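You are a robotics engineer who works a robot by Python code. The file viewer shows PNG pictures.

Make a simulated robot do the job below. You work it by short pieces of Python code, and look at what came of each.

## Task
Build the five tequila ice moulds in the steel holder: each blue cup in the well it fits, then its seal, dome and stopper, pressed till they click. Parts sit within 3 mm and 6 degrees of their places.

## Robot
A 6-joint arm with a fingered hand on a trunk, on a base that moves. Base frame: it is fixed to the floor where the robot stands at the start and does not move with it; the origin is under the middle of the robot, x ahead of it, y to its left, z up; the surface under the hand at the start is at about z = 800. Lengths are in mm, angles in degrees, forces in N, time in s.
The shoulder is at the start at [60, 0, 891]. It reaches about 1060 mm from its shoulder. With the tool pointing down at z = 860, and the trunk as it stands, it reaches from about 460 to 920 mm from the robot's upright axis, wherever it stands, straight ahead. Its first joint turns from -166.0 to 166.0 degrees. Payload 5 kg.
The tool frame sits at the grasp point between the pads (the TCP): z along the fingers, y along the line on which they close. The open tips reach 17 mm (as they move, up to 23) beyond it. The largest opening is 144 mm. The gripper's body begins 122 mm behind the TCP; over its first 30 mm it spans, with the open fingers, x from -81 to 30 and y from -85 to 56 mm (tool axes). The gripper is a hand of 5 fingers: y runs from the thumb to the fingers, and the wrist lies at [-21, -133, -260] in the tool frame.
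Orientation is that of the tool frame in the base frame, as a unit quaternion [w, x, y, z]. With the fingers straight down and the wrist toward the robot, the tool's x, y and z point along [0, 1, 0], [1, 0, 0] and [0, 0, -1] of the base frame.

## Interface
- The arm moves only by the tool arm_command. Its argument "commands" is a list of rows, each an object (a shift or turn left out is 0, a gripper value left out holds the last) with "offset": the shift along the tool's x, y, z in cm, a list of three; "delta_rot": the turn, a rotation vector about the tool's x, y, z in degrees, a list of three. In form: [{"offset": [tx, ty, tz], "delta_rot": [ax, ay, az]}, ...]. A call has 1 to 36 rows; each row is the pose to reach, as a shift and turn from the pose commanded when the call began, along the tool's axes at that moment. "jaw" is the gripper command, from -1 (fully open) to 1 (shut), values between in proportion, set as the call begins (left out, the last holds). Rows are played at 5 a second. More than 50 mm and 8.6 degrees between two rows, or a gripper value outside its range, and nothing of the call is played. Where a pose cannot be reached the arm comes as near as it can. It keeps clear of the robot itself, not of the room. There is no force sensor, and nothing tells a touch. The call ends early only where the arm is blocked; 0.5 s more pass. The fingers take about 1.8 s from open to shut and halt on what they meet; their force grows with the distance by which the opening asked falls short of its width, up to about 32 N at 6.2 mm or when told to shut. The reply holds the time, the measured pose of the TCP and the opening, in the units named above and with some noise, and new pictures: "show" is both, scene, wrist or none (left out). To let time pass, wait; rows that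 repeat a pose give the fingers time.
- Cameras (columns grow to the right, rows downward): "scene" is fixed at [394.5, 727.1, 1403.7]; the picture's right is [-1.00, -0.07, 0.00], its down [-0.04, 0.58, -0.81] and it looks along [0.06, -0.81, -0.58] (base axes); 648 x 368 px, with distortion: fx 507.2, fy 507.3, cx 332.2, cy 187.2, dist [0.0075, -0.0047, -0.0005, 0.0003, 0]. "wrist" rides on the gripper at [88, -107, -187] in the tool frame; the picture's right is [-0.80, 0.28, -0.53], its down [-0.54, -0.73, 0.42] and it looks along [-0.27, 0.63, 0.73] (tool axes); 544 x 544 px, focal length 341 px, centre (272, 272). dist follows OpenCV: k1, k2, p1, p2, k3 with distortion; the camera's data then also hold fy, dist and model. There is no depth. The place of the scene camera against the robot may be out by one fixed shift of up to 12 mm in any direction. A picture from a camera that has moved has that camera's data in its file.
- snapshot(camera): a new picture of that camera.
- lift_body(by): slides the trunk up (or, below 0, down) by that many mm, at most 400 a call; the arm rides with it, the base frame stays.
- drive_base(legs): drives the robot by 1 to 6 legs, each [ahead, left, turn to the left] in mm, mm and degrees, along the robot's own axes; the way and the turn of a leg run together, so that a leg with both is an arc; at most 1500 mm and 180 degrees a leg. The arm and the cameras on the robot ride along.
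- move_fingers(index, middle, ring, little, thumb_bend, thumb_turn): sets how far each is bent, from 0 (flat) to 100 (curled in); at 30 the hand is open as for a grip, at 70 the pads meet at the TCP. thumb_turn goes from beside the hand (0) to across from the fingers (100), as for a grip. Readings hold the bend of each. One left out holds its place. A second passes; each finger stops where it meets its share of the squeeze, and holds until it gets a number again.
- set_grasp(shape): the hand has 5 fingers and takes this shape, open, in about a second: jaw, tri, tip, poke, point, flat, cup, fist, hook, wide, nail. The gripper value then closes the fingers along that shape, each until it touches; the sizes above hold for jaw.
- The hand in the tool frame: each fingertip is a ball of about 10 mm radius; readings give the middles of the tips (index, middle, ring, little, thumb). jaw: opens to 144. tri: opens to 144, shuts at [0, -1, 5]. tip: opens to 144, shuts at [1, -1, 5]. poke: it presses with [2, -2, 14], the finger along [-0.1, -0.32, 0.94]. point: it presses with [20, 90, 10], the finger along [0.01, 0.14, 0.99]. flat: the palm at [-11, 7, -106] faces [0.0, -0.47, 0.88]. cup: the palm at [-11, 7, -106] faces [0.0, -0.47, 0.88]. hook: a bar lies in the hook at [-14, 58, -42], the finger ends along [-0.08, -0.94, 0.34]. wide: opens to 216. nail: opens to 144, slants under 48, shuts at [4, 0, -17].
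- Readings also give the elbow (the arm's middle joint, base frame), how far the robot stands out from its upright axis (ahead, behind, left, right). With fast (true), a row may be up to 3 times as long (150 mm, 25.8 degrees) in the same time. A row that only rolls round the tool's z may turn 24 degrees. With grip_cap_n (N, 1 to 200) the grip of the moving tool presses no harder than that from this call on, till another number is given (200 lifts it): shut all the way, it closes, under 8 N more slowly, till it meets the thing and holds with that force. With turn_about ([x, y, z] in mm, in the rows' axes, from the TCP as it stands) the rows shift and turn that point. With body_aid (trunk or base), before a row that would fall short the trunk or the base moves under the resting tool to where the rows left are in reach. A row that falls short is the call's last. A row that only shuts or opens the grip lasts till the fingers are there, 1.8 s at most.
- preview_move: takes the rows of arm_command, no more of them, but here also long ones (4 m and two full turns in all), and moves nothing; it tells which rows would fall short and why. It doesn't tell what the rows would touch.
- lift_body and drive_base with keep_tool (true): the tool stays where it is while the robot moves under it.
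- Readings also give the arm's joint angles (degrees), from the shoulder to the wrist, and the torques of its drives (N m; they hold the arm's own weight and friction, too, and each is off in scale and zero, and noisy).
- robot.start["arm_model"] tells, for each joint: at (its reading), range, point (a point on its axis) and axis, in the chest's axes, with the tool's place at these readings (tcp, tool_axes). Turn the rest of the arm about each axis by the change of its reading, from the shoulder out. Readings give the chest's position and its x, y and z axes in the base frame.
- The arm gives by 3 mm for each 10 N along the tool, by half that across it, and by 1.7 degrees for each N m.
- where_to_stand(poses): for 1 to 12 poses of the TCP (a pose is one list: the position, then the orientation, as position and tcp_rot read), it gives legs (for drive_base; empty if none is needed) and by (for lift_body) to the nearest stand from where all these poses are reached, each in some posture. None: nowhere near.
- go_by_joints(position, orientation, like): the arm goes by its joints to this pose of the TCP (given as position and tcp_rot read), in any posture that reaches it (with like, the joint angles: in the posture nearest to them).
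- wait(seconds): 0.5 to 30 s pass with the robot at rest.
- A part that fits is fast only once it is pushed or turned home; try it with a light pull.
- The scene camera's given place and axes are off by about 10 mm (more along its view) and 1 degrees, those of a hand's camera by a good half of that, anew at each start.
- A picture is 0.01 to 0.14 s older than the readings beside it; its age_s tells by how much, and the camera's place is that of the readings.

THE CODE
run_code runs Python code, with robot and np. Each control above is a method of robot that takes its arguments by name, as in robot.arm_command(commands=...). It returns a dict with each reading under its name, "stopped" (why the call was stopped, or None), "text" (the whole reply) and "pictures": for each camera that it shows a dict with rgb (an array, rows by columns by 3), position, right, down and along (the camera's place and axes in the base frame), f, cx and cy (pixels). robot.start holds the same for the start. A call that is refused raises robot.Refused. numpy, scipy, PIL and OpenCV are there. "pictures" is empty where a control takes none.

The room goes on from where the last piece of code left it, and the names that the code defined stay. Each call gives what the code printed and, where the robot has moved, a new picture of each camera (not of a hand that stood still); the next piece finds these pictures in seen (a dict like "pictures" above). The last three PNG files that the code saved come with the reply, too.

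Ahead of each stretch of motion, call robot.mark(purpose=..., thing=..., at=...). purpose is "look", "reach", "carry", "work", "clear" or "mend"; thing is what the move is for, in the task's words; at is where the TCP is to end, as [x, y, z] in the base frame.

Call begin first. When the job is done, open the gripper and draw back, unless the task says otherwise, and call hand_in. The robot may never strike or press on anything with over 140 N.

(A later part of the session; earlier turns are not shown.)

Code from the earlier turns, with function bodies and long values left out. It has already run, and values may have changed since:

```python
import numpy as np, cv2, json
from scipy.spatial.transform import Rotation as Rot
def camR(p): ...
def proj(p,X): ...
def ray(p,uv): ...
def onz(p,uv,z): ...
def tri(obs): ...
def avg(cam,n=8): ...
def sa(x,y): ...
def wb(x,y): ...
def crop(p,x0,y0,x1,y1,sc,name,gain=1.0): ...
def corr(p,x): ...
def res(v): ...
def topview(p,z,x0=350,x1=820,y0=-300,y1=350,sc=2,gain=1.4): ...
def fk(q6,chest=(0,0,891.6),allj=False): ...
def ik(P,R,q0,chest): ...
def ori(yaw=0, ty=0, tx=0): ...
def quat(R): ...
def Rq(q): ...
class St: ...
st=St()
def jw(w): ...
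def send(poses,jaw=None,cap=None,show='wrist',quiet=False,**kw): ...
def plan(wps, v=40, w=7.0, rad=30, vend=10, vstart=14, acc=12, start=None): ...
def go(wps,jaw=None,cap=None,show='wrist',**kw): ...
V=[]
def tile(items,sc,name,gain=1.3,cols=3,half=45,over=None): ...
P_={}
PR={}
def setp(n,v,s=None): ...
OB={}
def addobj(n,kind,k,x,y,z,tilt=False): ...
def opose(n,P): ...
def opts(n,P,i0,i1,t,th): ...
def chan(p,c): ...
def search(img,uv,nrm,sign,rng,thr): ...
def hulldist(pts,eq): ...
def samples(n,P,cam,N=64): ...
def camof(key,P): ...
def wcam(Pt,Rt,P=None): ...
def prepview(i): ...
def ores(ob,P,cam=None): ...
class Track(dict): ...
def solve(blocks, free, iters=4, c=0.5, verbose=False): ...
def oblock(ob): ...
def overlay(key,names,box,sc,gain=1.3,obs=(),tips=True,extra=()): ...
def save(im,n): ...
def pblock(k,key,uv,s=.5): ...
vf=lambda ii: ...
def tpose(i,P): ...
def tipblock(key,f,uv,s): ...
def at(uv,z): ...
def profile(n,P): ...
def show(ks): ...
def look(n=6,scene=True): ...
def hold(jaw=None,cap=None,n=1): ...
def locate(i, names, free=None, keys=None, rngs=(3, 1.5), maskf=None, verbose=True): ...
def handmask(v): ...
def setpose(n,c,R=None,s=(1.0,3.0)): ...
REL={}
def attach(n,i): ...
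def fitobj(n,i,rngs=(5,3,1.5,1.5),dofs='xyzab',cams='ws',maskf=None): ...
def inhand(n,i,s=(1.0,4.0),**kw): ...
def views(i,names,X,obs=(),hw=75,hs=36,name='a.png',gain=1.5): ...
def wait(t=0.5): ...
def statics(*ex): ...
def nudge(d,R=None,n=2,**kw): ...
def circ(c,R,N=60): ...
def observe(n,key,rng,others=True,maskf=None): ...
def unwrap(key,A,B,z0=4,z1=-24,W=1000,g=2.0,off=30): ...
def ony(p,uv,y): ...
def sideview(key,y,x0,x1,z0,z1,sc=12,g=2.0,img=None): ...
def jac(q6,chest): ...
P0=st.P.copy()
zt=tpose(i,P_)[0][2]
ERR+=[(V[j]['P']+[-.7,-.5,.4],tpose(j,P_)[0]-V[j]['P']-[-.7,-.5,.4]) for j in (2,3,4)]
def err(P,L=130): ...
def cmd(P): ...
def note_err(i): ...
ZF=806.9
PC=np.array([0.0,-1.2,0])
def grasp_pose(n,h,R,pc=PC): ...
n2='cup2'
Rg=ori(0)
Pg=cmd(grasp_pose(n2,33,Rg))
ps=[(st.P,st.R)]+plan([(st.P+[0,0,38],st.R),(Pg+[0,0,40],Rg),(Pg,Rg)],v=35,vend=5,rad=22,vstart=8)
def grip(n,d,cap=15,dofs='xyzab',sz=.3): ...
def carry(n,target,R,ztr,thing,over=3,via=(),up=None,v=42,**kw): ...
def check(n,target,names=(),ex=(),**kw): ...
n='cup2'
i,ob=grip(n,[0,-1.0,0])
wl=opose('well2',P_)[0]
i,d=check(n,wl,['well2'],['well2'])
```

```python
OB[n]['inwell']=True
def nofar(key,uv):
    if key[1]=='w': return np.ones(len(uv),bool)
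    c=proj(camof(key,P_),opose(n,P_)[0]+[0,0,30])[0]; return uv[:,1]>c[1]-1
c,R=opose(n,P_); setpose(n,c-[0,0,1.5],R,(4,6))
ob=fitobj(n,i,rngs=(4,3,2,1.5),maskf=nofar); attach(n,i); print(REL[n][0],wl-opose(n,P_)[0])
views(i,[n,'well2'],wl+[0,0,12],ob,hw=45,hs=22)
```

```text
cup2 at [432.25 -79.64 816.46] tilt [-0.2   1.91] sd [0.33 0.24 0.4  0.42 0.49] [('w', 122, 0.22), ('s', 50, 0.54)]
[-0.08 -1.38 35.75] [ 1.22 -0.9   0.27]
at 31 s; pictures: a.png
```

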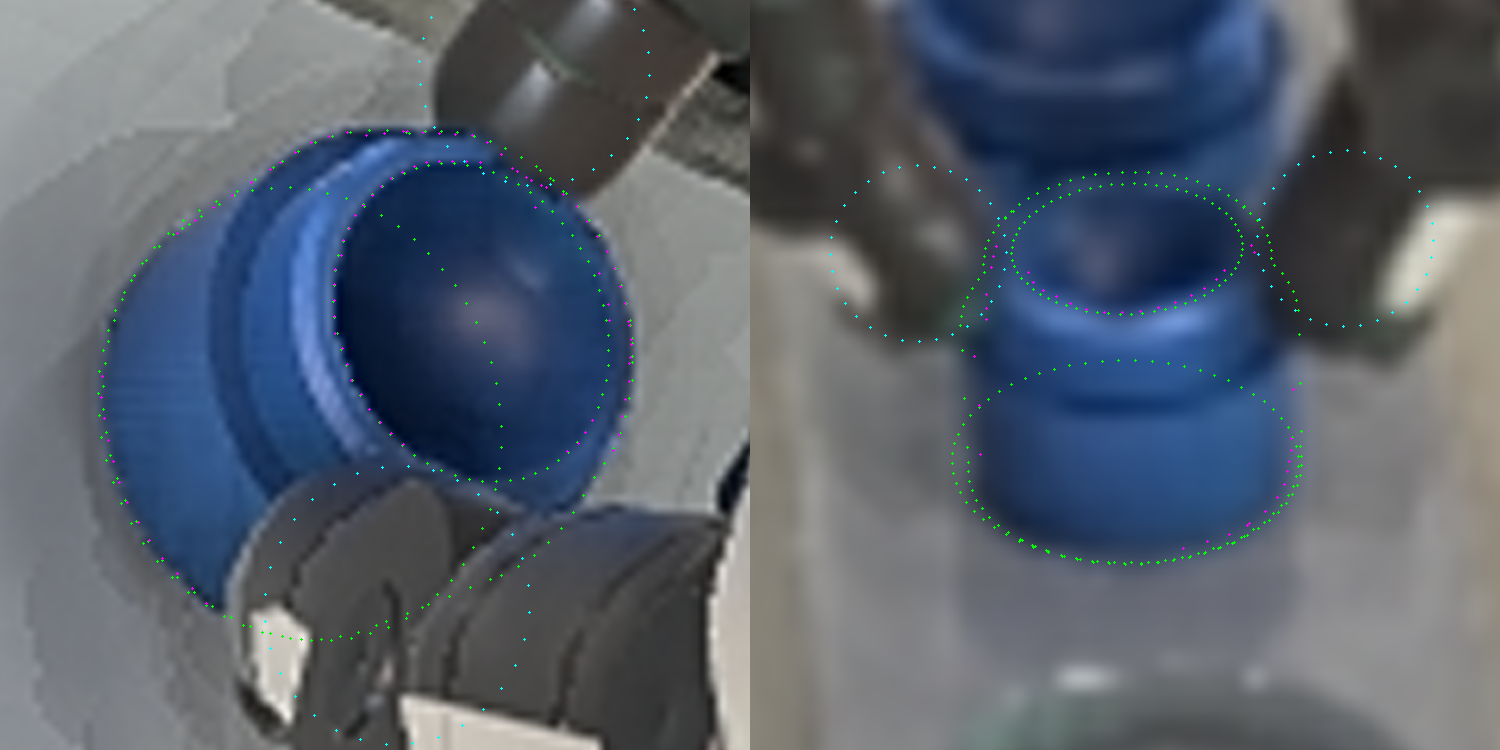

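```python
import io,contextlib
def score(n,i,cams='ws',maskf=None):
    s=0
    for c in cams:
        o=observe(n,(i,c),1.5,maskf=maskf)
        if o: s+=np.exp(-(ores(o,P_)/.3)**2/2).sum()
    return s
def multifit(n,i,c0,starts,piv=15,s=(4,8),**kw):
    res=[]
    for dz,a,b in starts:
        R=Rot.from_rotvec(np.radians([a,b,0])).as_matrix(); c=np.array(c0)+[0,0,dz+piv]-R@[0,0,piv]
        setpose(n,c,R,s)
        with contextlib.redirect_stdout(io.StringIO()): ob=fitobj(n,i,rngs=(4,3,2,1.5,1.5),**kw)
        res.append((score(n,i,kw.get('cams','ws'),kw.get('maskf')),[P_[n+'.'+k] for k in 'xyzab']))
    res.sort(key=lambda x:-x[0])
    for sc,v in res[:6]: print(round(sc,1),np.array(v))
    for k,v in zip('xyzab',res[0][1]): P_[n+'.'+k]=v
OB[n]['inwell']=False
multifit(n,i,[432.5,-79.7,817],[(dz,a,b) for dz in(-2,1) for a in(-5,0,5) for b in(-4,0,4)],maskf=nofar)
views(i,[n,'well2'],wl+[0,0,12],[observe(n,(i,c),1.5) for c in 'ws'],hw=45,hs=22)
crop(V[i]['w'],205,310,295,400,12,'b.png',2.0)
```

```text
111.3 [432.41 -79.79 817.14  -0.88   1.13]
111.2 [432.43 -79.8  817.11  -0.88   1.11]
111.2 [432.44 -79.81 817.09  -0.89   1.11]
111.2 [432.45 -79.82 817.08  -0.89   1.09]
111.1 [432.43 -79.81 817.1   -0.88   1.11]
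111.1 [432.46 -79.82 817.07  -0.87   1.09]
at 31 s; pictures: a.png, b.png
```

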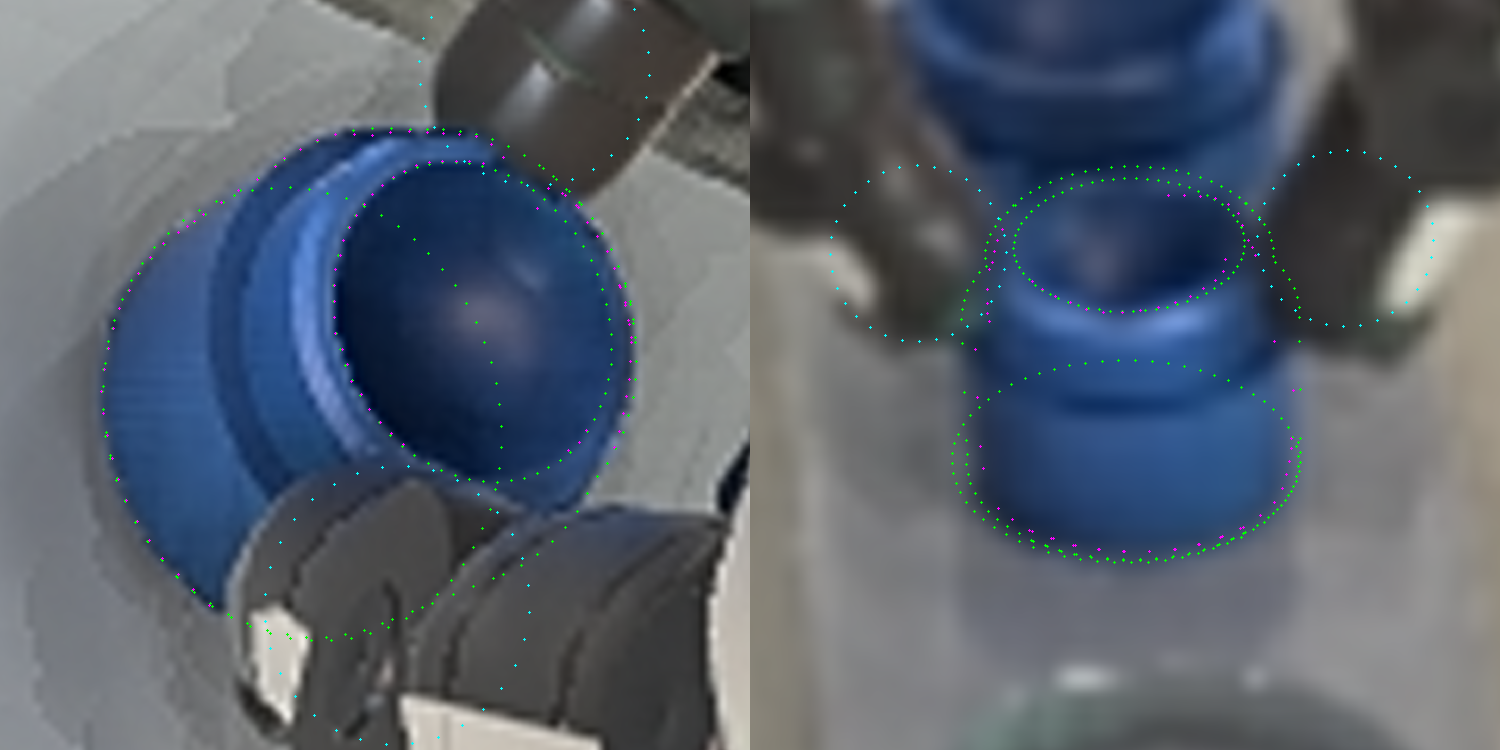

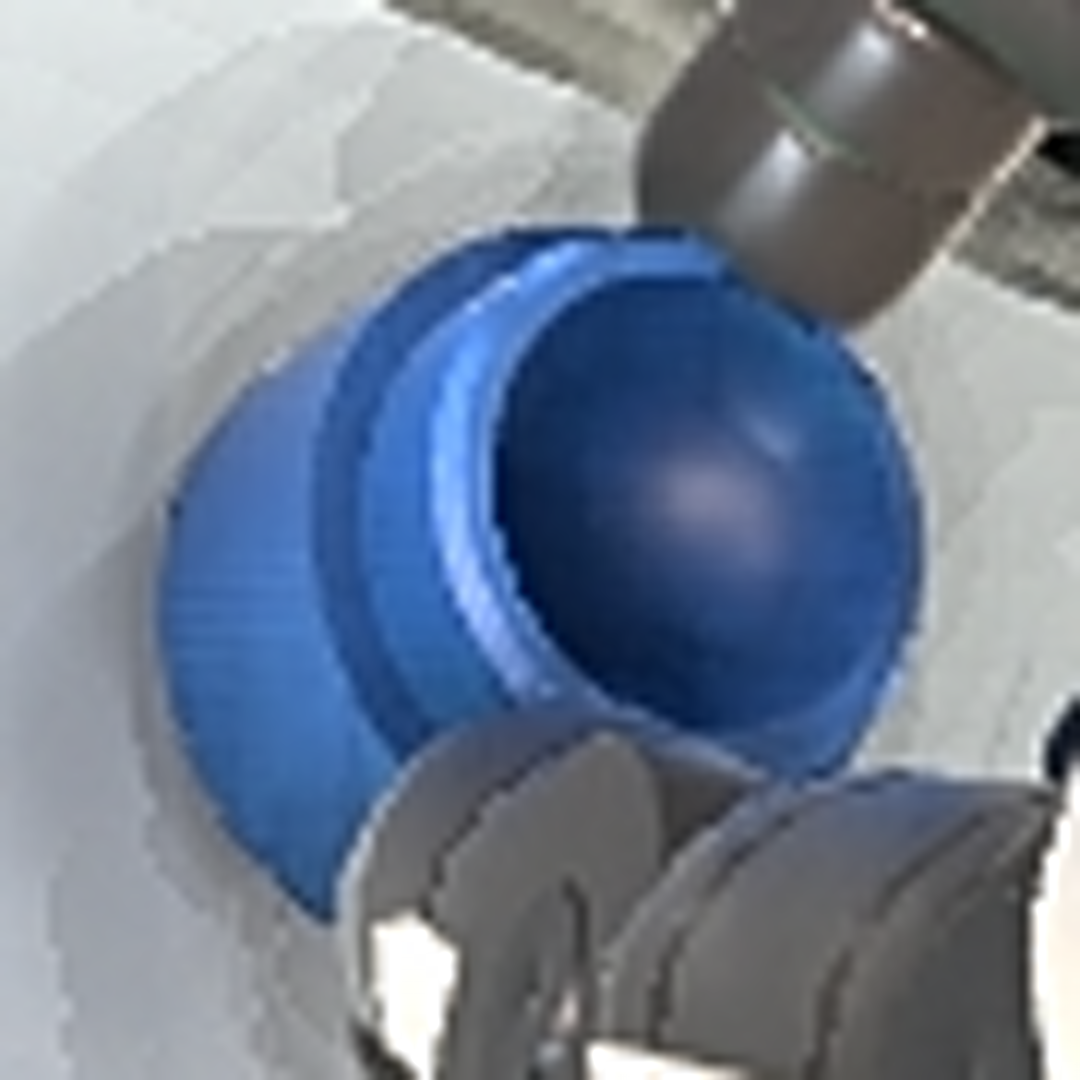

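```python
OB[n]['inwell']=True; OB['well2']['hide']=True; attach(n,i)
P0=st.P.copy()
send([(P0+[.6,-.5,-z],st.R) for z in (0.8,3.5,7,9.8)])
i=look(); locate(i,statics(n)); ob=inhand(n,i,s=(2,3),maskf=nofar); print('to well',wl-opose(n,P_)[0])
views(i,[n,'well2'],wl+[0,0,12],ob,hw=45,hs=22)
```

```text
t 32.3 cmd [435.56 -79.56 841.93] meas-cmd [-0.66 -0.84 -0.23] rot [-0.32  0.16  0.08] w 26.9 stop None 
   tips [1.0, 23.2, 5.8] [0.3, -24.4, 3.8] q [17.0, -13.1, 0.0, 128.5, 11.1, 35.3, -40.5] tq [-3.1, -11.4, 0.73, -16.91, 0.75, -0.78, -0.21] chest 890.5
view 22 tcp [434.13 -80.59 843.  ] -cmd [-1.43 -1.03  1.07] rot [-0.19  0.03  0.08] ['cup3', 'cup1', 'dome5', 'dome4', 'dome3', 'dome2', 'dome1', 'ring3', 'ring2', 'ring4', 'ring5', 'stop2', 'stop3', 'stop4', 'well1', 'well5'] med 0.13
cup2 at [432.75 -80.48 807.58] tilt [0.57 2.25] sd [0.48 0.34 0.5  0.53 0.67] [('w', 93, 0.23), ('s', 32, 0.59)]
   rel [ 0.22 -1.36 35.42] change [ 0.46 -0.14  0.35]
to well [ 0.71 -0.06  9.14]
at 32 s; pictures: scene, wrist, a.png
```

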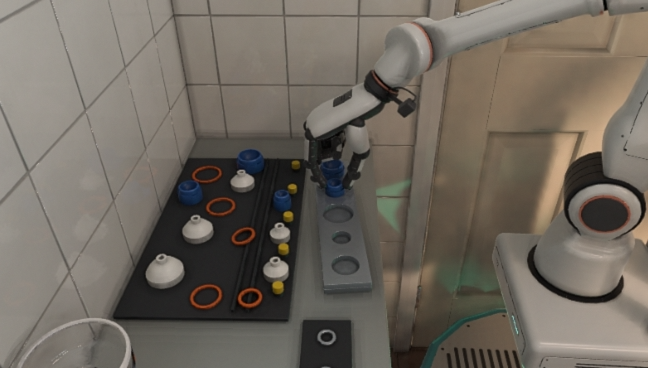

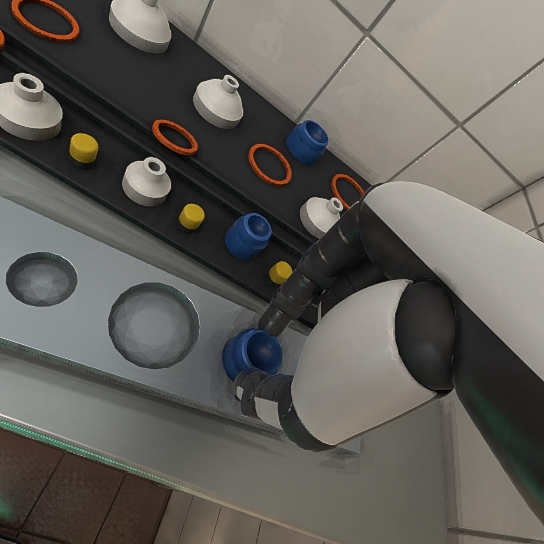

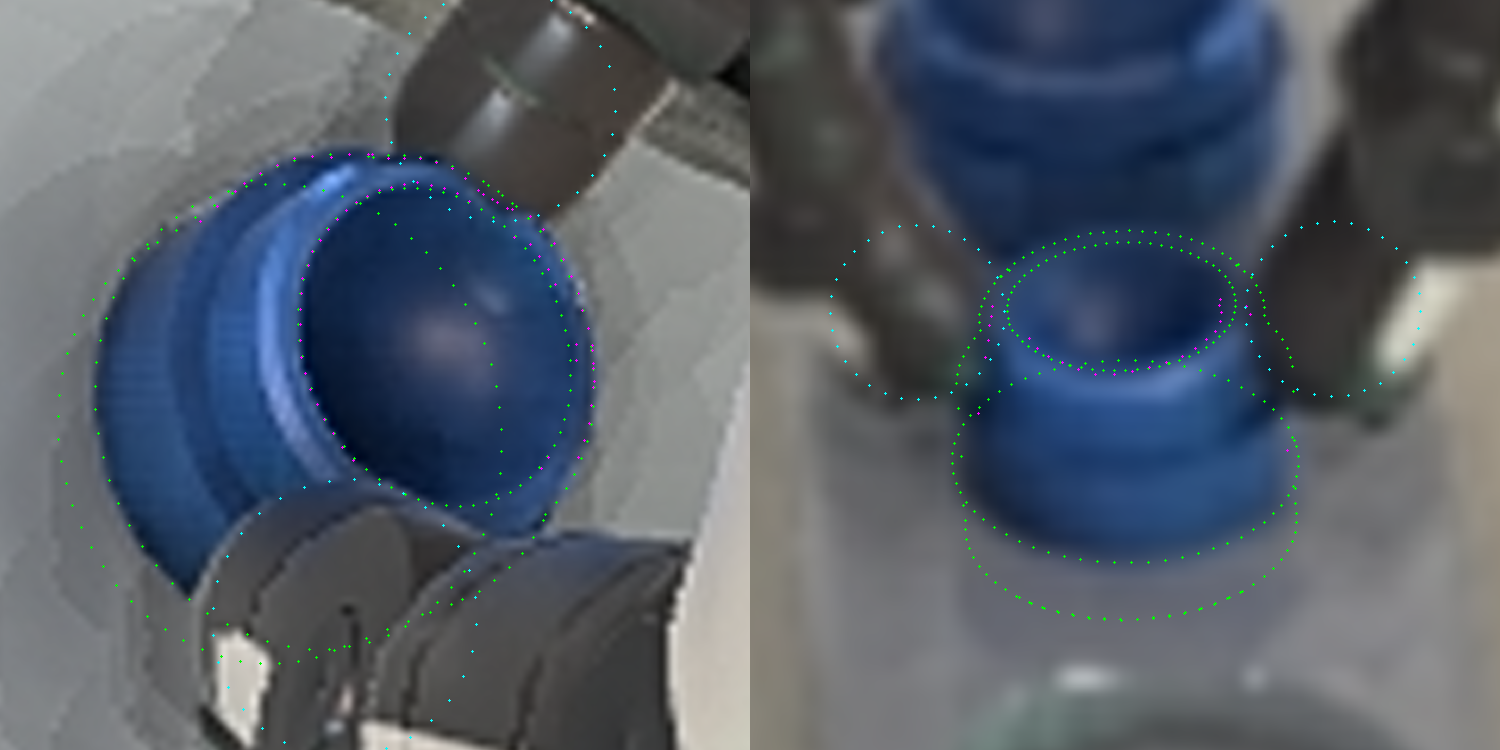

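```python
scam=camof((2,'s'),P_)
print('side wall',onz(scam,[(196,137.6),(250,137.8),(300,138.2),(371,139.3)],800.5))
# back wall base from the wrist views
for key,pts in(((4,'w'),[(0,80),(159,178)]),((3,'w'),[(98,123),(198,187)]),((8,'w'),[(134,19),(332,173)])):
    print(key,onz(camof(key,P_),pts,800.5))
crop(V[8]['w'],100,0,400,240,5,'a.png',1.2)
crop(V[2]['s'],90,60,260,330,5,'b.png',1.4)
for P,yaw in(([622,-176,838],0),([716,-55,838],-60),([708,-139,826],-60),([404,125,845],-60),([404,125,845],0)):
    q,e=ik(np.array(P,float),ori(yaw),np.array([10,20,100,-30,40,30]),np.array([-88,1,890.5])); T,pts=fk(q,np.array([-88,1,890.5]),True); print(P,yaw,q,e); print(pts[2:])
```

```text
side wall [[ 777.02 -299.26  800.5 ]
 [ 648.6  -306.8   800.5 ]
 [ 529.62 -312.7   800.5 ]
 [ 361.15 -318.43  800.5 ]]
(4, 'w') [[738.48 423.95 800.5 ]
 [749.75 270.64 800.5 ]]
(3, 'w') [[741.67 421.23 800.5 ]
 [751.57 273.41 800.5 ]]
(8, 'w') [[ 760.19  114.82  800.5 ]
 [ 774.95 -190.01  800.5 ]]
[622, -176, 838] 0 [ 20.89  19.82  91.4   10.87  41.32 -45.47] 1.5697483659246725e-13
[[ 118.12  -55.99 1210.21]
 [ 245.73 -104.64 1199.18]
 [ 488.72 -197.22 1098.2 ]
 [ 530.84 -197.29 1042.24]]
[716, -55, 838] -60 [ -4.32  38.64  63.04 -58.45  77.17  54.42] 2.935911427019597e-13
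[[ 222.38   18.91 1142.66]
 [ 358.49   29.21 1154.49]
 [ 630.9    49.87 1098.13]
 [ 651.98   13.3  1042.24]]
[708, -139, 826] -60 [  3.01  37.17  67.09 -55.21  69.4   52.3 ] 4.906228819993573e-13
[[ 216.18  -12.88 1149.03]
 [ 352.89  -20.04 1154.71]
 [ 622.91  -34.13 1086.13]
 [ 643.98  -70.7  1030.24]]
[404, 125, 845] -60 [-33.5   -1.64 117.04 -64.03  85.53  83.69] 3.367232260521214e-13
[[  -4.18   15.88 1245.44]
 [ 108.73   90.65 1224.6 ]
 [ 318.87  229.86 1105.13]
 [ 339.98  193.3  1049.24]]
[404, 125, 845] 0 [-19.13 -18.19 132.63 -31.45  37.18  24.73] 2.185568306178589e-13
[[ -97.55  -24.14 1238.95]
 [  30.69   20.39 1220.37]
 [ 270.65  103.77 1105.15]
 [ 312.84  103.71 1049.24]]
at 32 s; pictures: a.png, b.png
```

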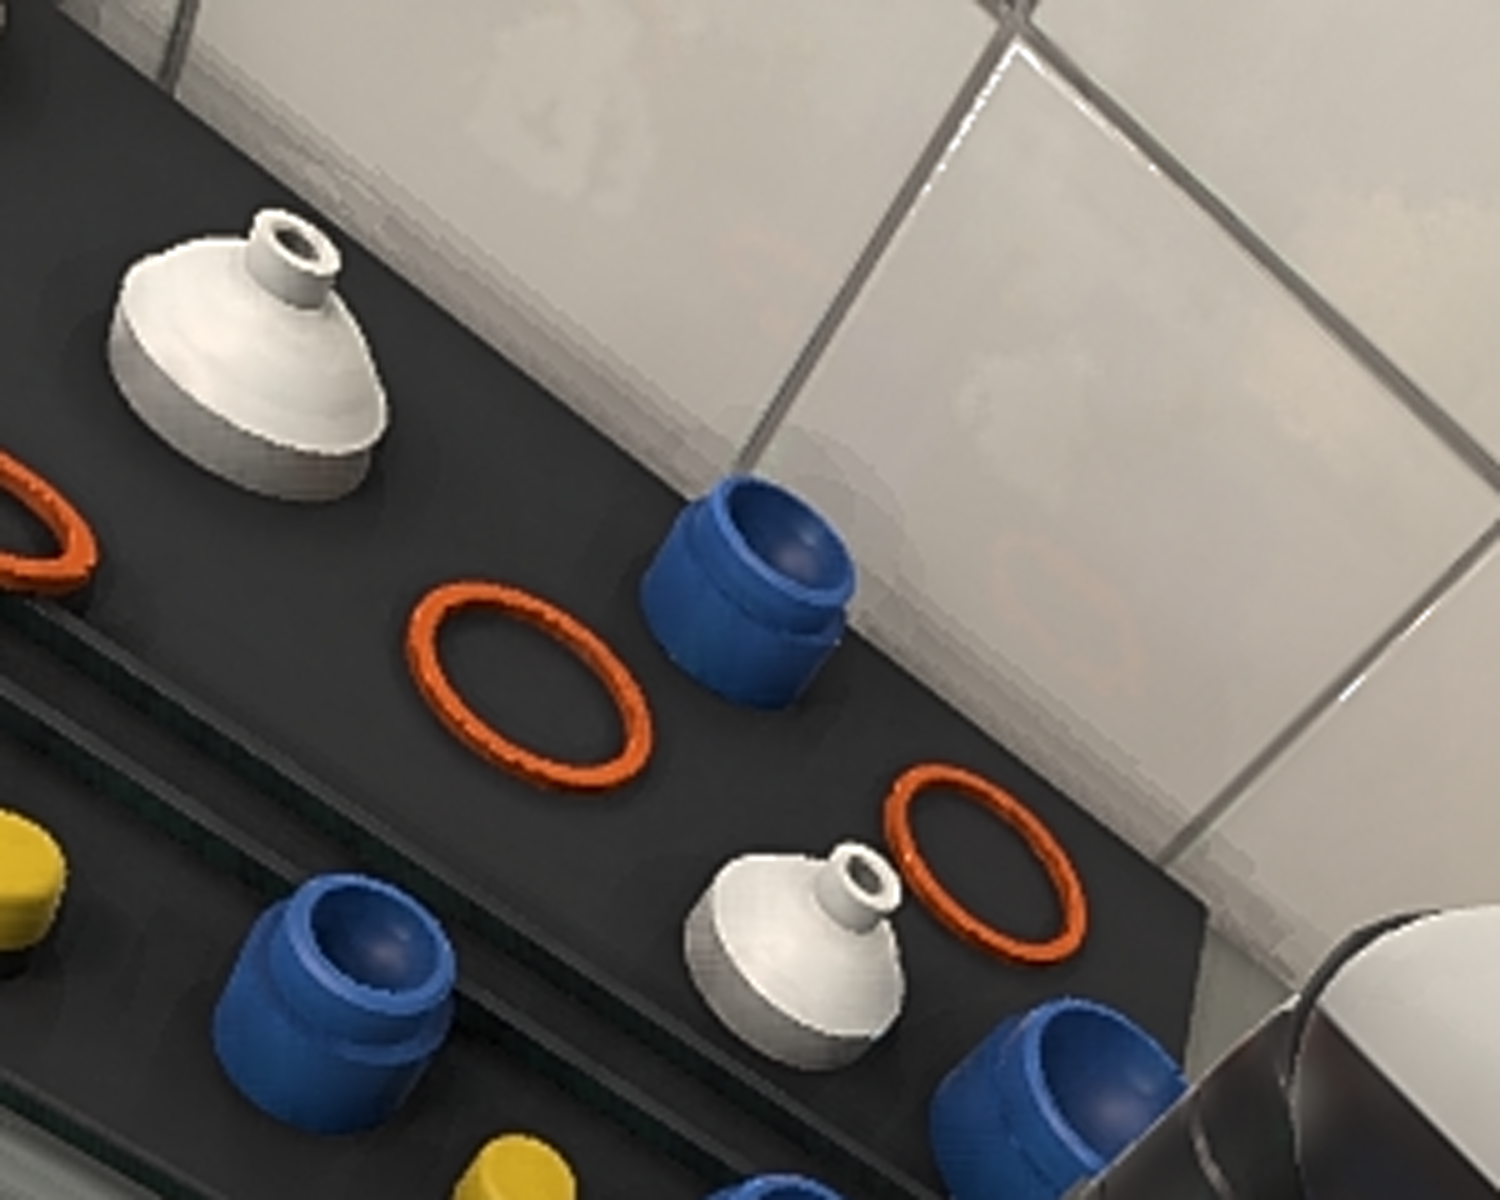

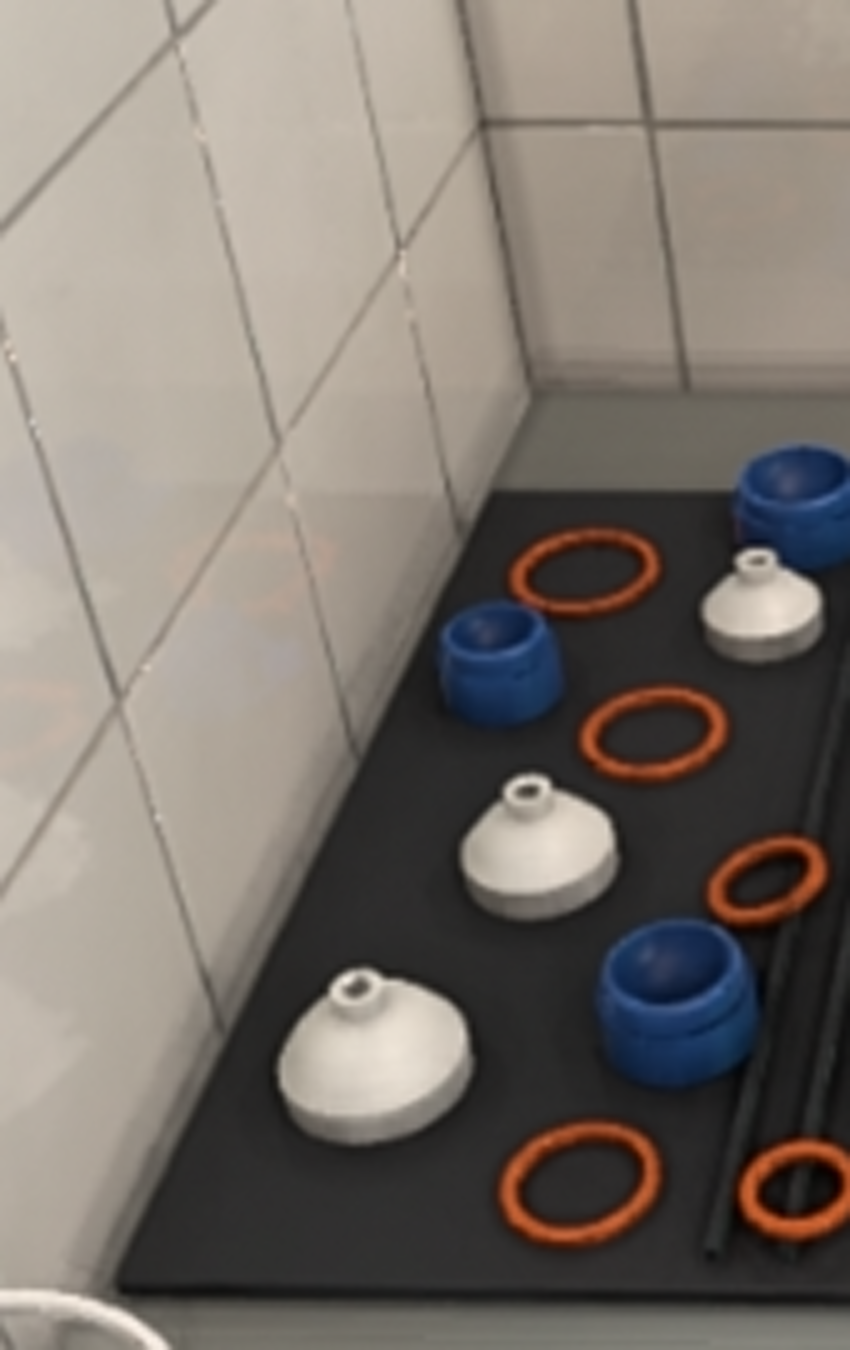

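```python
def reach(n2,Pg,Rg,w,ztr,thing,prev=None,cap=15,via=(),v=42,rad=25,delay=1,appr=None):
    robot.mark(purpose='reach',thing=thing,at=[float(x) for x in Pg])
    top=np.r_[Pg[:2],max(ztr,Pg[2]+25)] if appr is None else appr
    ps=[(st.P,st.R)]*delay+plan([(np.r_[st.P[:2],ztr],st.R),*via,(top,Rg),(Pg,Rg)],v=v,vend=5,rad=rad,vstart=8)
    assert len(ps)<=36
    send(ps,jaw=jw(w),cap=cap)
def grip(n,d=None,cap=15,dofs='xyzab',sz=.3,ex=()):
    if d is not None and np.linalg.norm(d)>.7: send([(st.P+np.array(d,float),st.R)])
    hold(jaw=1,cap=cap)
    i=look(); locate(i,statics(n,*ex))
    c,R=opose(n,P_); setpose(n,c,R,(1.5,2)); PR[n+'.z']=(c[2],sz); ob=fitobj(n,i,rngs=(4,2,1.5),dofs=dofs); attach(n,i); print('rel',REL[n][0])
    return i,ob
def seat(n,i,cams='ws'):
    w_=opose('well'+n[-1],P_)[0]; setpose(n,[w_[0],w_[1],ZF+.2],None,(.5,.01)); PR[n+'.z']=(ZF+.2,.5); fitobj(n,i,rngs=(3,1.5),cams=cams)
setpose('cup2',[wl[0],wl[1],ZF],None)
n='cup5'; Rg=ori(0); Pg=cmd(grasp_pose(n,32,Rg))
reach(n,Pg,Rg,74,880,'blue cup')
i=look(); locate(i,statics('cup2')); note_err(i); seat('cup2',i,'s')
d=grasp_pose(n,32,Rg)-tpose(i,P_)[0]; print('want',d)
views(i,[n],opose(n,P_)[0]+[0,0,20])
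```

```text
t 36.3 cmd [ 622.96 -175.09  837.1 ] meas-cmd [-0.06 -2.21 -0.5 ] rot [-0.24  0.24  0.08] w 73.7 stop None 
   tips [0.0, 46.3, 6.2] [-0.5, -48.3, 3.9] q [20.8, 19.9, 0.0, 91.2, 10.6, 41.5, -45.5] tq [-1.8, -28.06, 0.52, -18.44, 0.93, -1.08, -0.27] chest 890.5
view 23 tcp [ 622.84 -176.65  836.36] -cmd [-0.11 -1.56 -0.73] rot [-0.18  0.16  0.1 ] ['cup5', 'cup3', 'dome4', 'dome3', 'ring4', 'ring5', 'stop4', 'stop5'] med 0.2
cup2 at [433.56 -80.66 807.22] tilt [0. 0.] sd [0.2  0.43 0.33 0.01 0.01] [('s', 70, 0.16)]
want [-0.59  0.85  1.07]
at 36 s; pictures: scene, wrist, a.png
```

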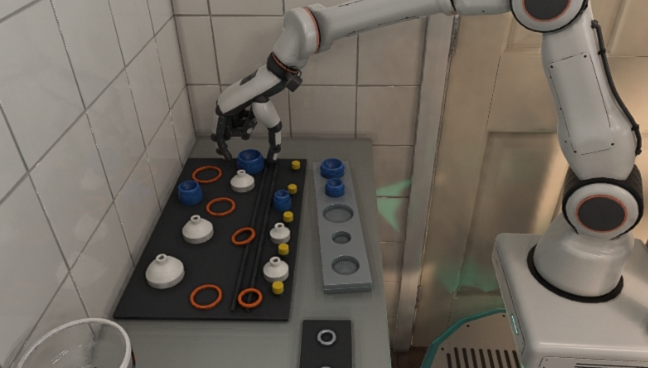

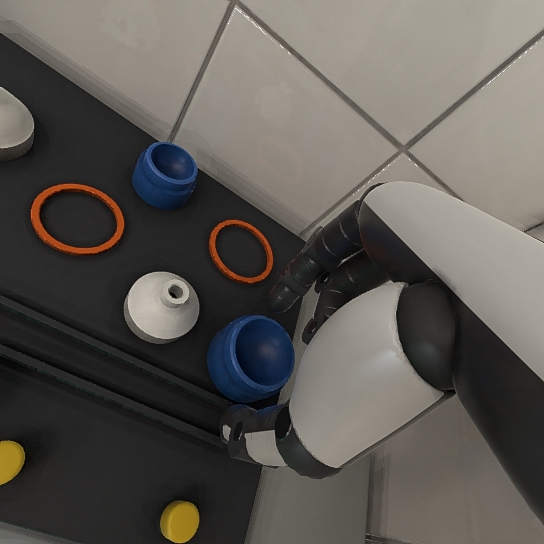

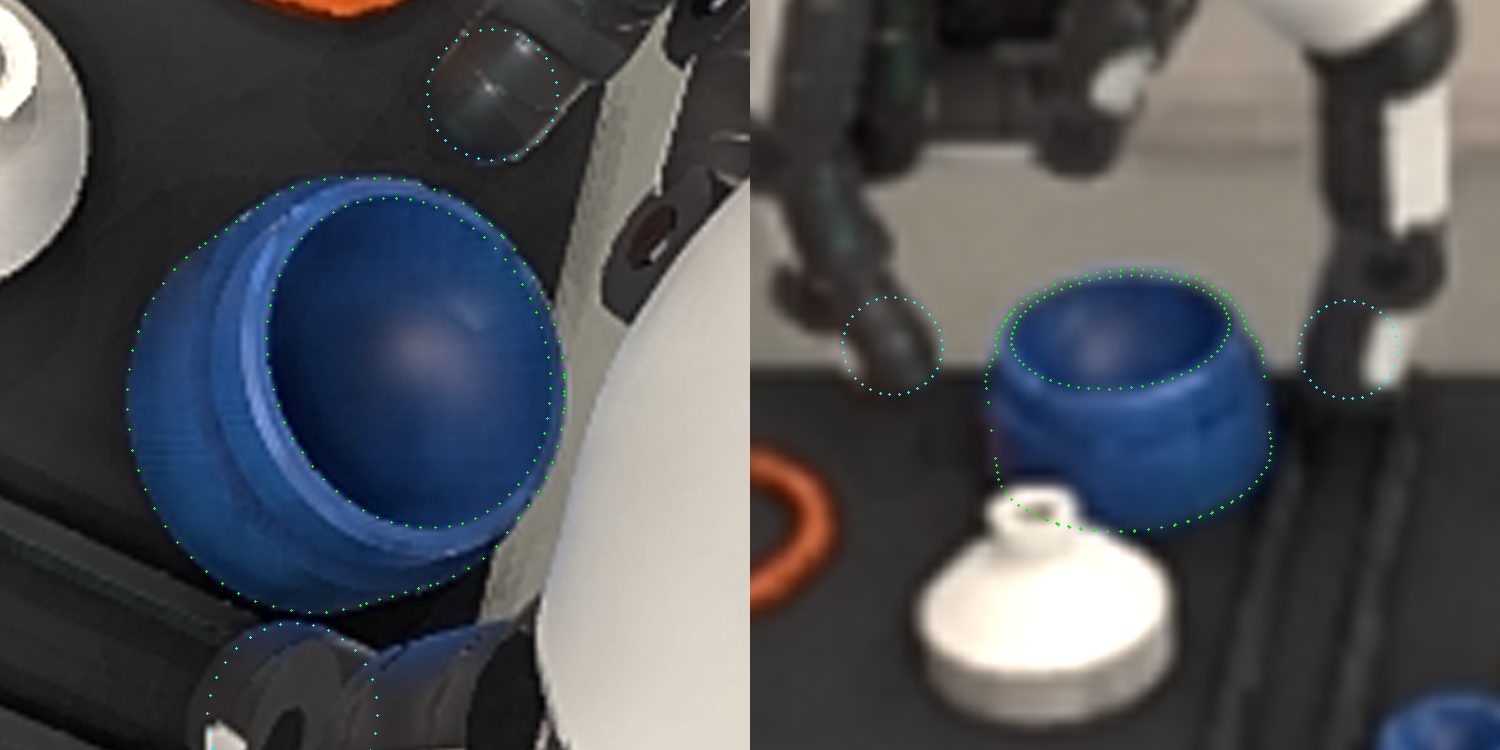

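```python
i,ob=grip(n,[0,0.8,0.6])
assert 45<st.last['width']<56
wl=opose('well5',P_)[0]
carry(n,wl,st.R,884,'blue cup',rad=25,over=4)
i,d=check(n,wl,['well5'],['well5'],s=(1.5,4)); note_err(i)
```

```text
t 37.0 cmd [ 622.96 -174.29  837.7 ] meas-cmd [ 0.14 -0.21  0.3 ] rot [-0.32  0.16  0.08] w 73.7 stop None 
   tips [0.0, 46.3, 6.2] [-0.5, -48.3, 3.9] q [20.7, 19.7, 0.0, 91.4, 10.5, 41.4, -45.2] tq [-2.19, -27.35, 0.8, -18.86, 0.69, -0.88, -0.17] chest 890.8
t 38.9 cmd [ 622.96 -174.29  837.7 ] meas-cmd [ 0.84 -0.11  3.1 ] rot [-0.24 -0.08  0.16] w 44.7 stop None 
   tips [-0.1, 31.2, 5.4] [-0.6, -34.3, 4.0] q [20.7, 19.6, 0.0, 91.3, 10.6, 41.4, -45.3] tq [-1.74, -24.17, 0.31, -15.9, 0.42, -0.78, -0.31] chest 891.0
view 24 tcp [ 623.03 -175.31  839.67] -cmd [ 0.07 -1.03  1.97] rot [-0.25 -0.06  0.06] ['cup3', 'dome4', 'dome3', 'ring4', 'ring5', 'stop4', 'stop5'] med 0.2
cup5 at [ 621.41 -175.78  805.37] tilt [0.15 0.29] sd [0.16 0.11 0.19 0.26 0.33] [('w', 122, 0.11), ('s', 102, 0.21)]
rel [-0.32 -1.65 34.3 ]
Traceback (most recent call last):
  File "code33", line 3, in <module>
    assert 45<st.last['width']<56
           ^^^^^^^^^^^^^^^^^^^^^^
AssertionError
at 39 s; pictures: scene, wrist
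```

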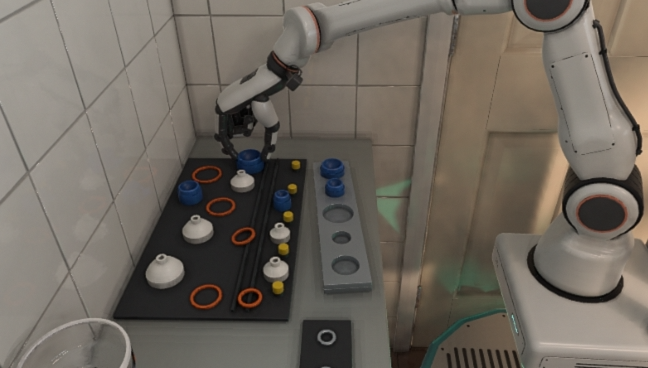

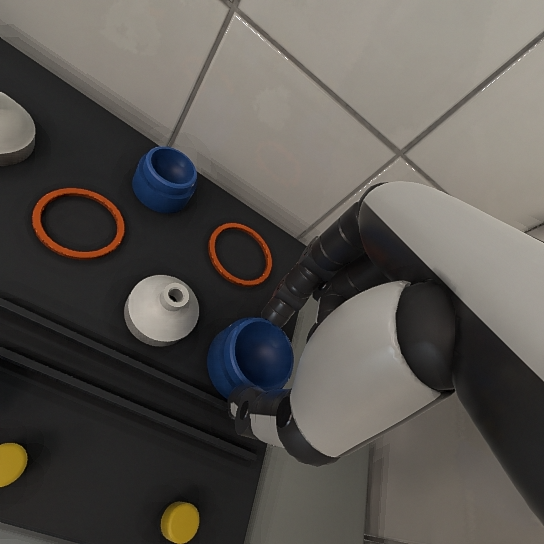

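```python
wl=opose('well5',P_)[0]
REL[n]=(REL[n][0]+[0,0,1],REL[n][1])
carry(n,wl,st.R,886,'blue cup',rad=25,over=4)
i,d=check(n,wl,['well5'],['well5'],s=(1.5,4),maskf=nofar); note_err(i)
```

```text
t 41.8 cmd [426.2  -11.4  855.57] meas-cmd [-0.5  -0.7   0.43] rot [-0.24  0.24  0.16] w 41.7 stop None 
   tips [-1.1, 29.6, 6.3] [0.5, -32.7, 4.3] q [5.9, -17.8, 0.0, 130.6, -2.4, 35.5, -19.8] tq [-1.35, -10.99, 0.43, -19.5, 0.38, -1.59, -0.31] chest 891.3
view 25 tcp [424.59 -12.25 855.91] -cmd [-1.6  -0.85  0.34] rot [-0.15  0.11  0.09] ['cup3', 'cup1', 'dome5', 'dome4', 'dome2', 'dome1', 'ring3', 'ring1', 'ring2', 'ring4', 'stop1', 'stop2', 'stop3', 'well3', 'well1'] med 0.14
cup5 at [423.26 -13.59 821.62] tilt [-0.53  1.35] sd [0.18 0.12 0.26 0.27 0.36] [('w', 110, 0.09), ('s', 69, 0.17)]
   rel [-1.25 -1.27 34.29] change [-0.93  0.38 -1.01]
to target [ 0.2  1.5 -4.9]
at 42 s; pictures: scene, wrist, a.png
```

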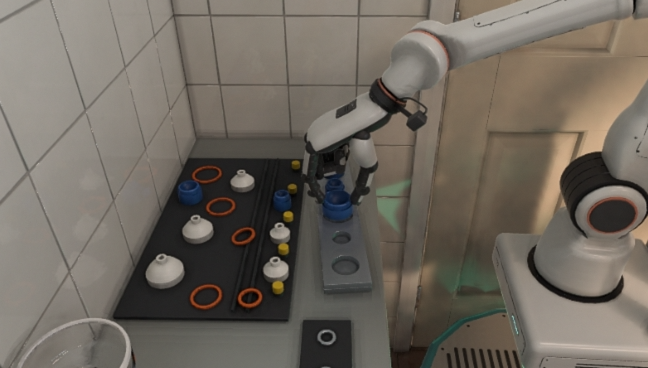

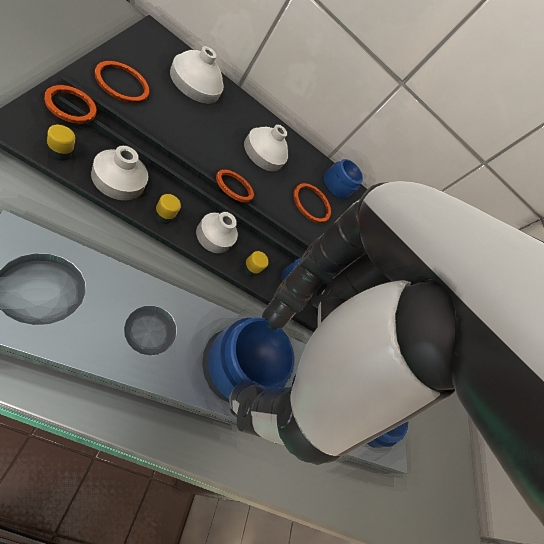

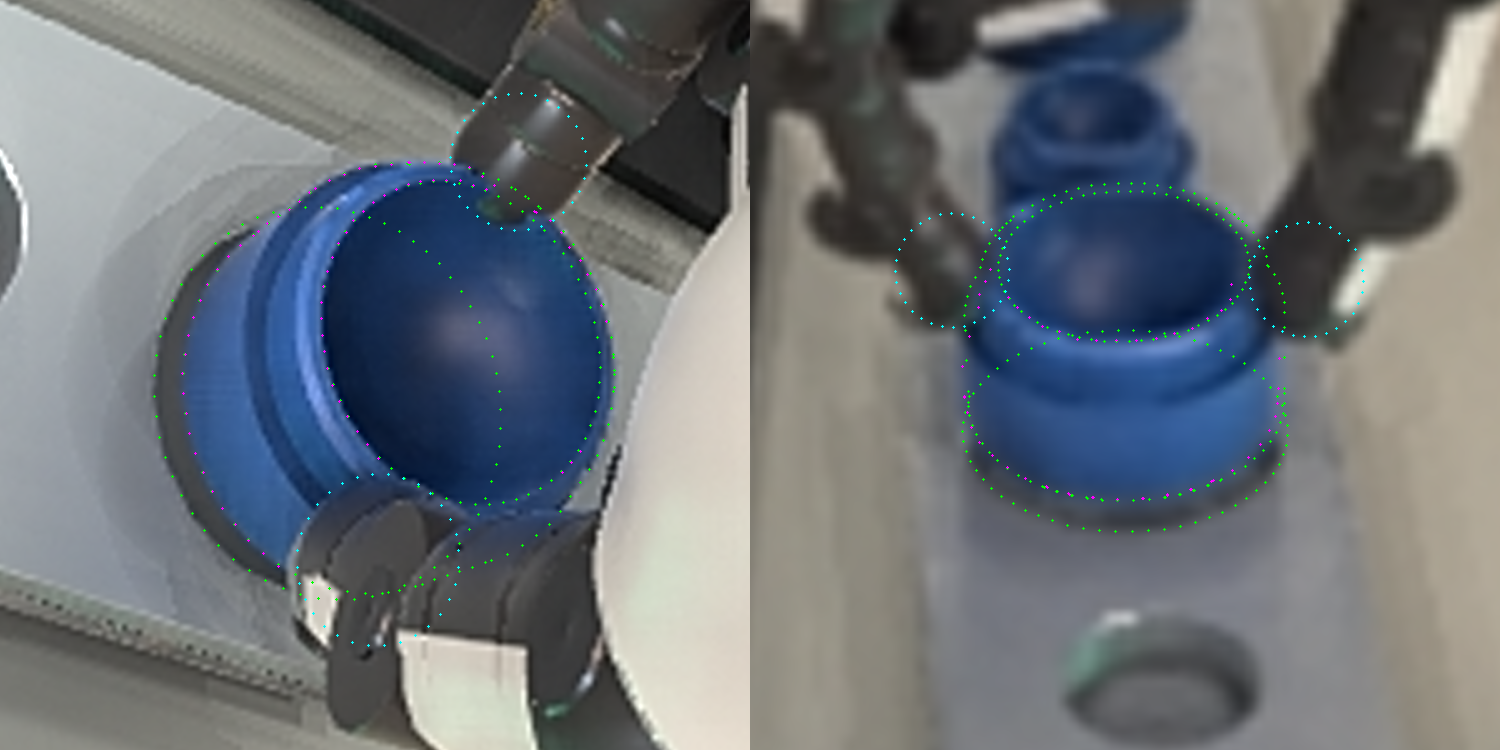

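```python
def align(n,i,target,level=1.0):
    # command pose which puts the held thing's foot on target, upright
    c,R=opose(n,P_); Pt,Rt=tpose(i,P_)
    dR=Rot.from_rotvec(-level*np.radians([P_[n+'.a'],P_[n+'.b'],0])).as_matrix()
    Pn=np.array(target)+dR@(Pt-c)
    return st.P+(Pn-Pt),dR@st.R
def insert(n,i,target,dzs,level=1.0,**kw):
    P,R=align(n,i,target,level); return send([(P+[0,0,z],R) for z in dzs],**kw)
insert(n,i,wl,(3,1.2,-1.5,-5.5,-9.6))
OB[n]['inwell']=True; OB['well5']['hide']=True
i,d=check(n,wl,['well5'],maskf=nofar)
```

```text
t 43.0 cmd [425.59 -10.21 841.11] meas-cmd [-1.79  0.01  1.29] rot [-0.04  0.05 -0.  ] w 41.8 stop None 
   tips [-1.1, 29.6, 6.3] [0.5, -32.7, 4.3] q [6.2, -18.0, 0.0, 133.3, 1.4, 31.2, -21.0] tq [-2.39, -9.9, 0.08, -18.34, 0.2, -1.27, -0.23] chest 891.3
view 26 tcp [423.81 -10.66 842.28] -cmd [-1.78 -0.45  1.17] rot [-0.08 -0.01  0.08] ['cup4', 'cup3', 'cup1', 'dome5', 'dome4', 'dome2', 'dome1', 'ring3', 'ring1', 'ring2', 'ring4', 'stop1', 'stop2', 'stop3', 'well3', 'well1'] med 0.15
cup5 at [422.94 -11.49 808.28] tilt [0.19 0.51] sd [0.4  0.28 0.42 0.46 0.5 ] [('w', 68, 0.17), ('s', 22, 0.12)]
   rel [-1.09 -1.68 33.96] change [ 0.16 -0.41 -0.33]
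to target [ 0.53 -0.6   8.45]
at 43 s; pictures: scene, wrist, a.png
```

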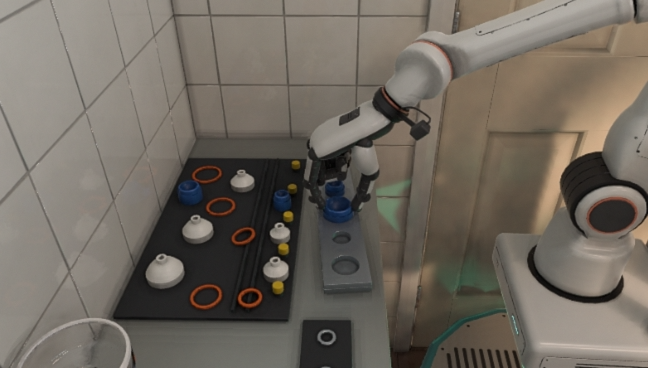

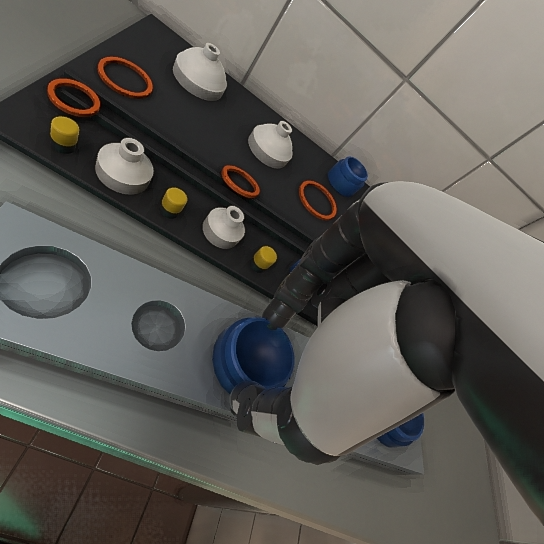

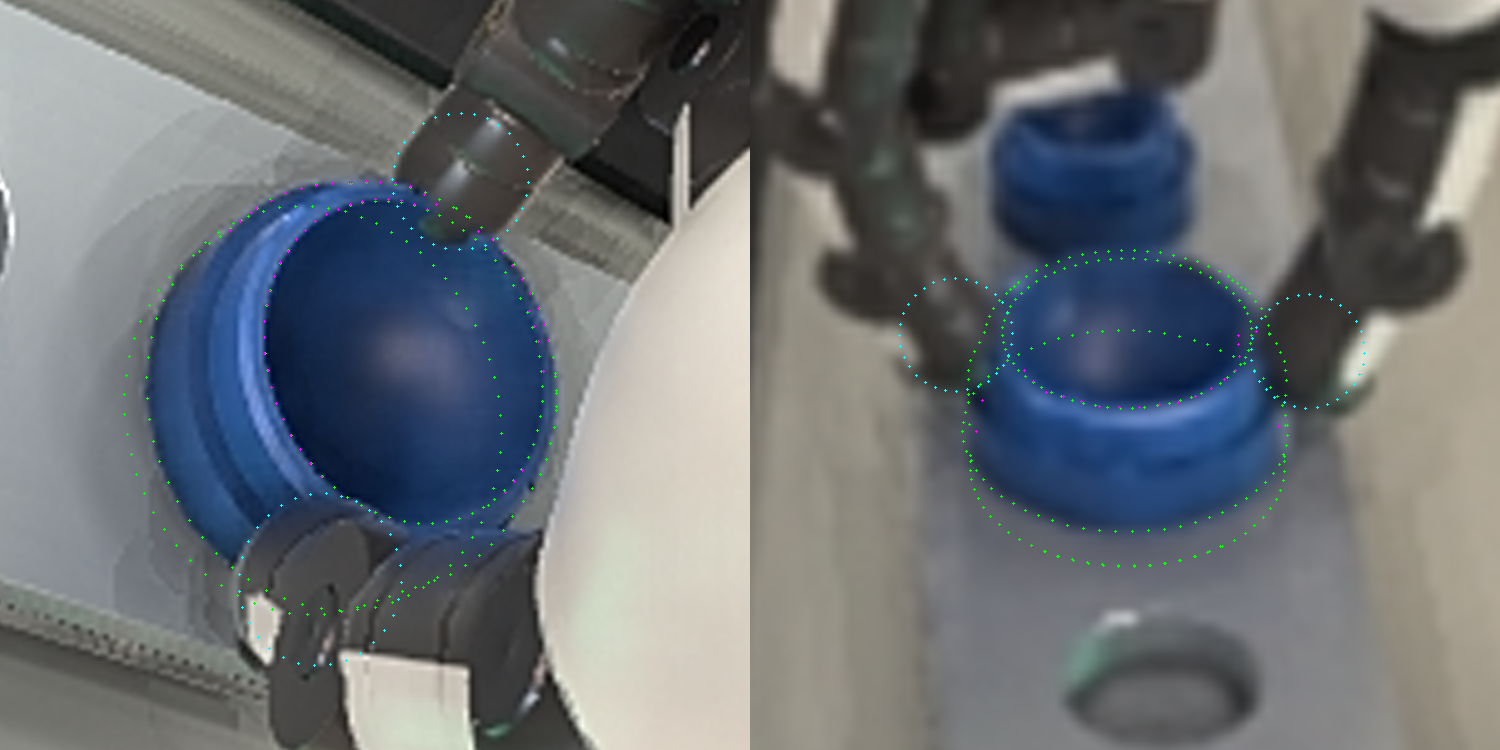

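```python
setpose('cup5',[wl[0],wl[1],ZF],None)
n='cup1'; Rg=ori(0); Pg=cmd(grasp_pose(n,31.5,Rg))
reach(n,Pg,Rg,62,878,'blue cup',delay=2,rad=20)
i=look(); locate(i,statics('cup5')); note_err(i); seat('cup5',i)
d=grasp_pose(n,31.5,Rg)-tpose(i,P_)[0]; print('want',d)
views(i,[n],opose(n,P_)[0]+[0,0,20])
```

```text
t 46.2 cmd [534.27 -40.53 836.66] meas-cmd [-1.07 -1.67  1.54] rot [-0.16  0.   -0.24] w 62.2 stop None 
   tips [-0.4, 40.6, 5.8] [0.4, -42.2, 4.1] q [8.2, 1.3, 0.0, 114.8, 2.1, 31.8, -23.6] tq [-2.54, -19.41, 0.09, -17.9, 0.33, -1.49, -0.16] chest 891.3
view 27 tcp [533.44 -41.15 836.7 ] -cmd [-0.82 -0.62  0.05] rot [-0.09  0.02 -0.25] ['cup4', 'cup3', 'cup1', 'cup2', 'dome5', 'dome4', 'dome2', 'dome1', 'ring3', 'ring2', 'ring4', 'stop2', 'stop3', 'stop5', 'well1'] med 0.14
cup5 at [423.99 -11.94 807.7 ] tilt [0. 0.] sd [0.06 0.1  0.25 0.01 0.01] [('w', 61, 0.19), ('s', 73, 0.17)]
want [-0.06  0.28  0.23]
at 46 s; pictures: scene, wrist, a.png
```

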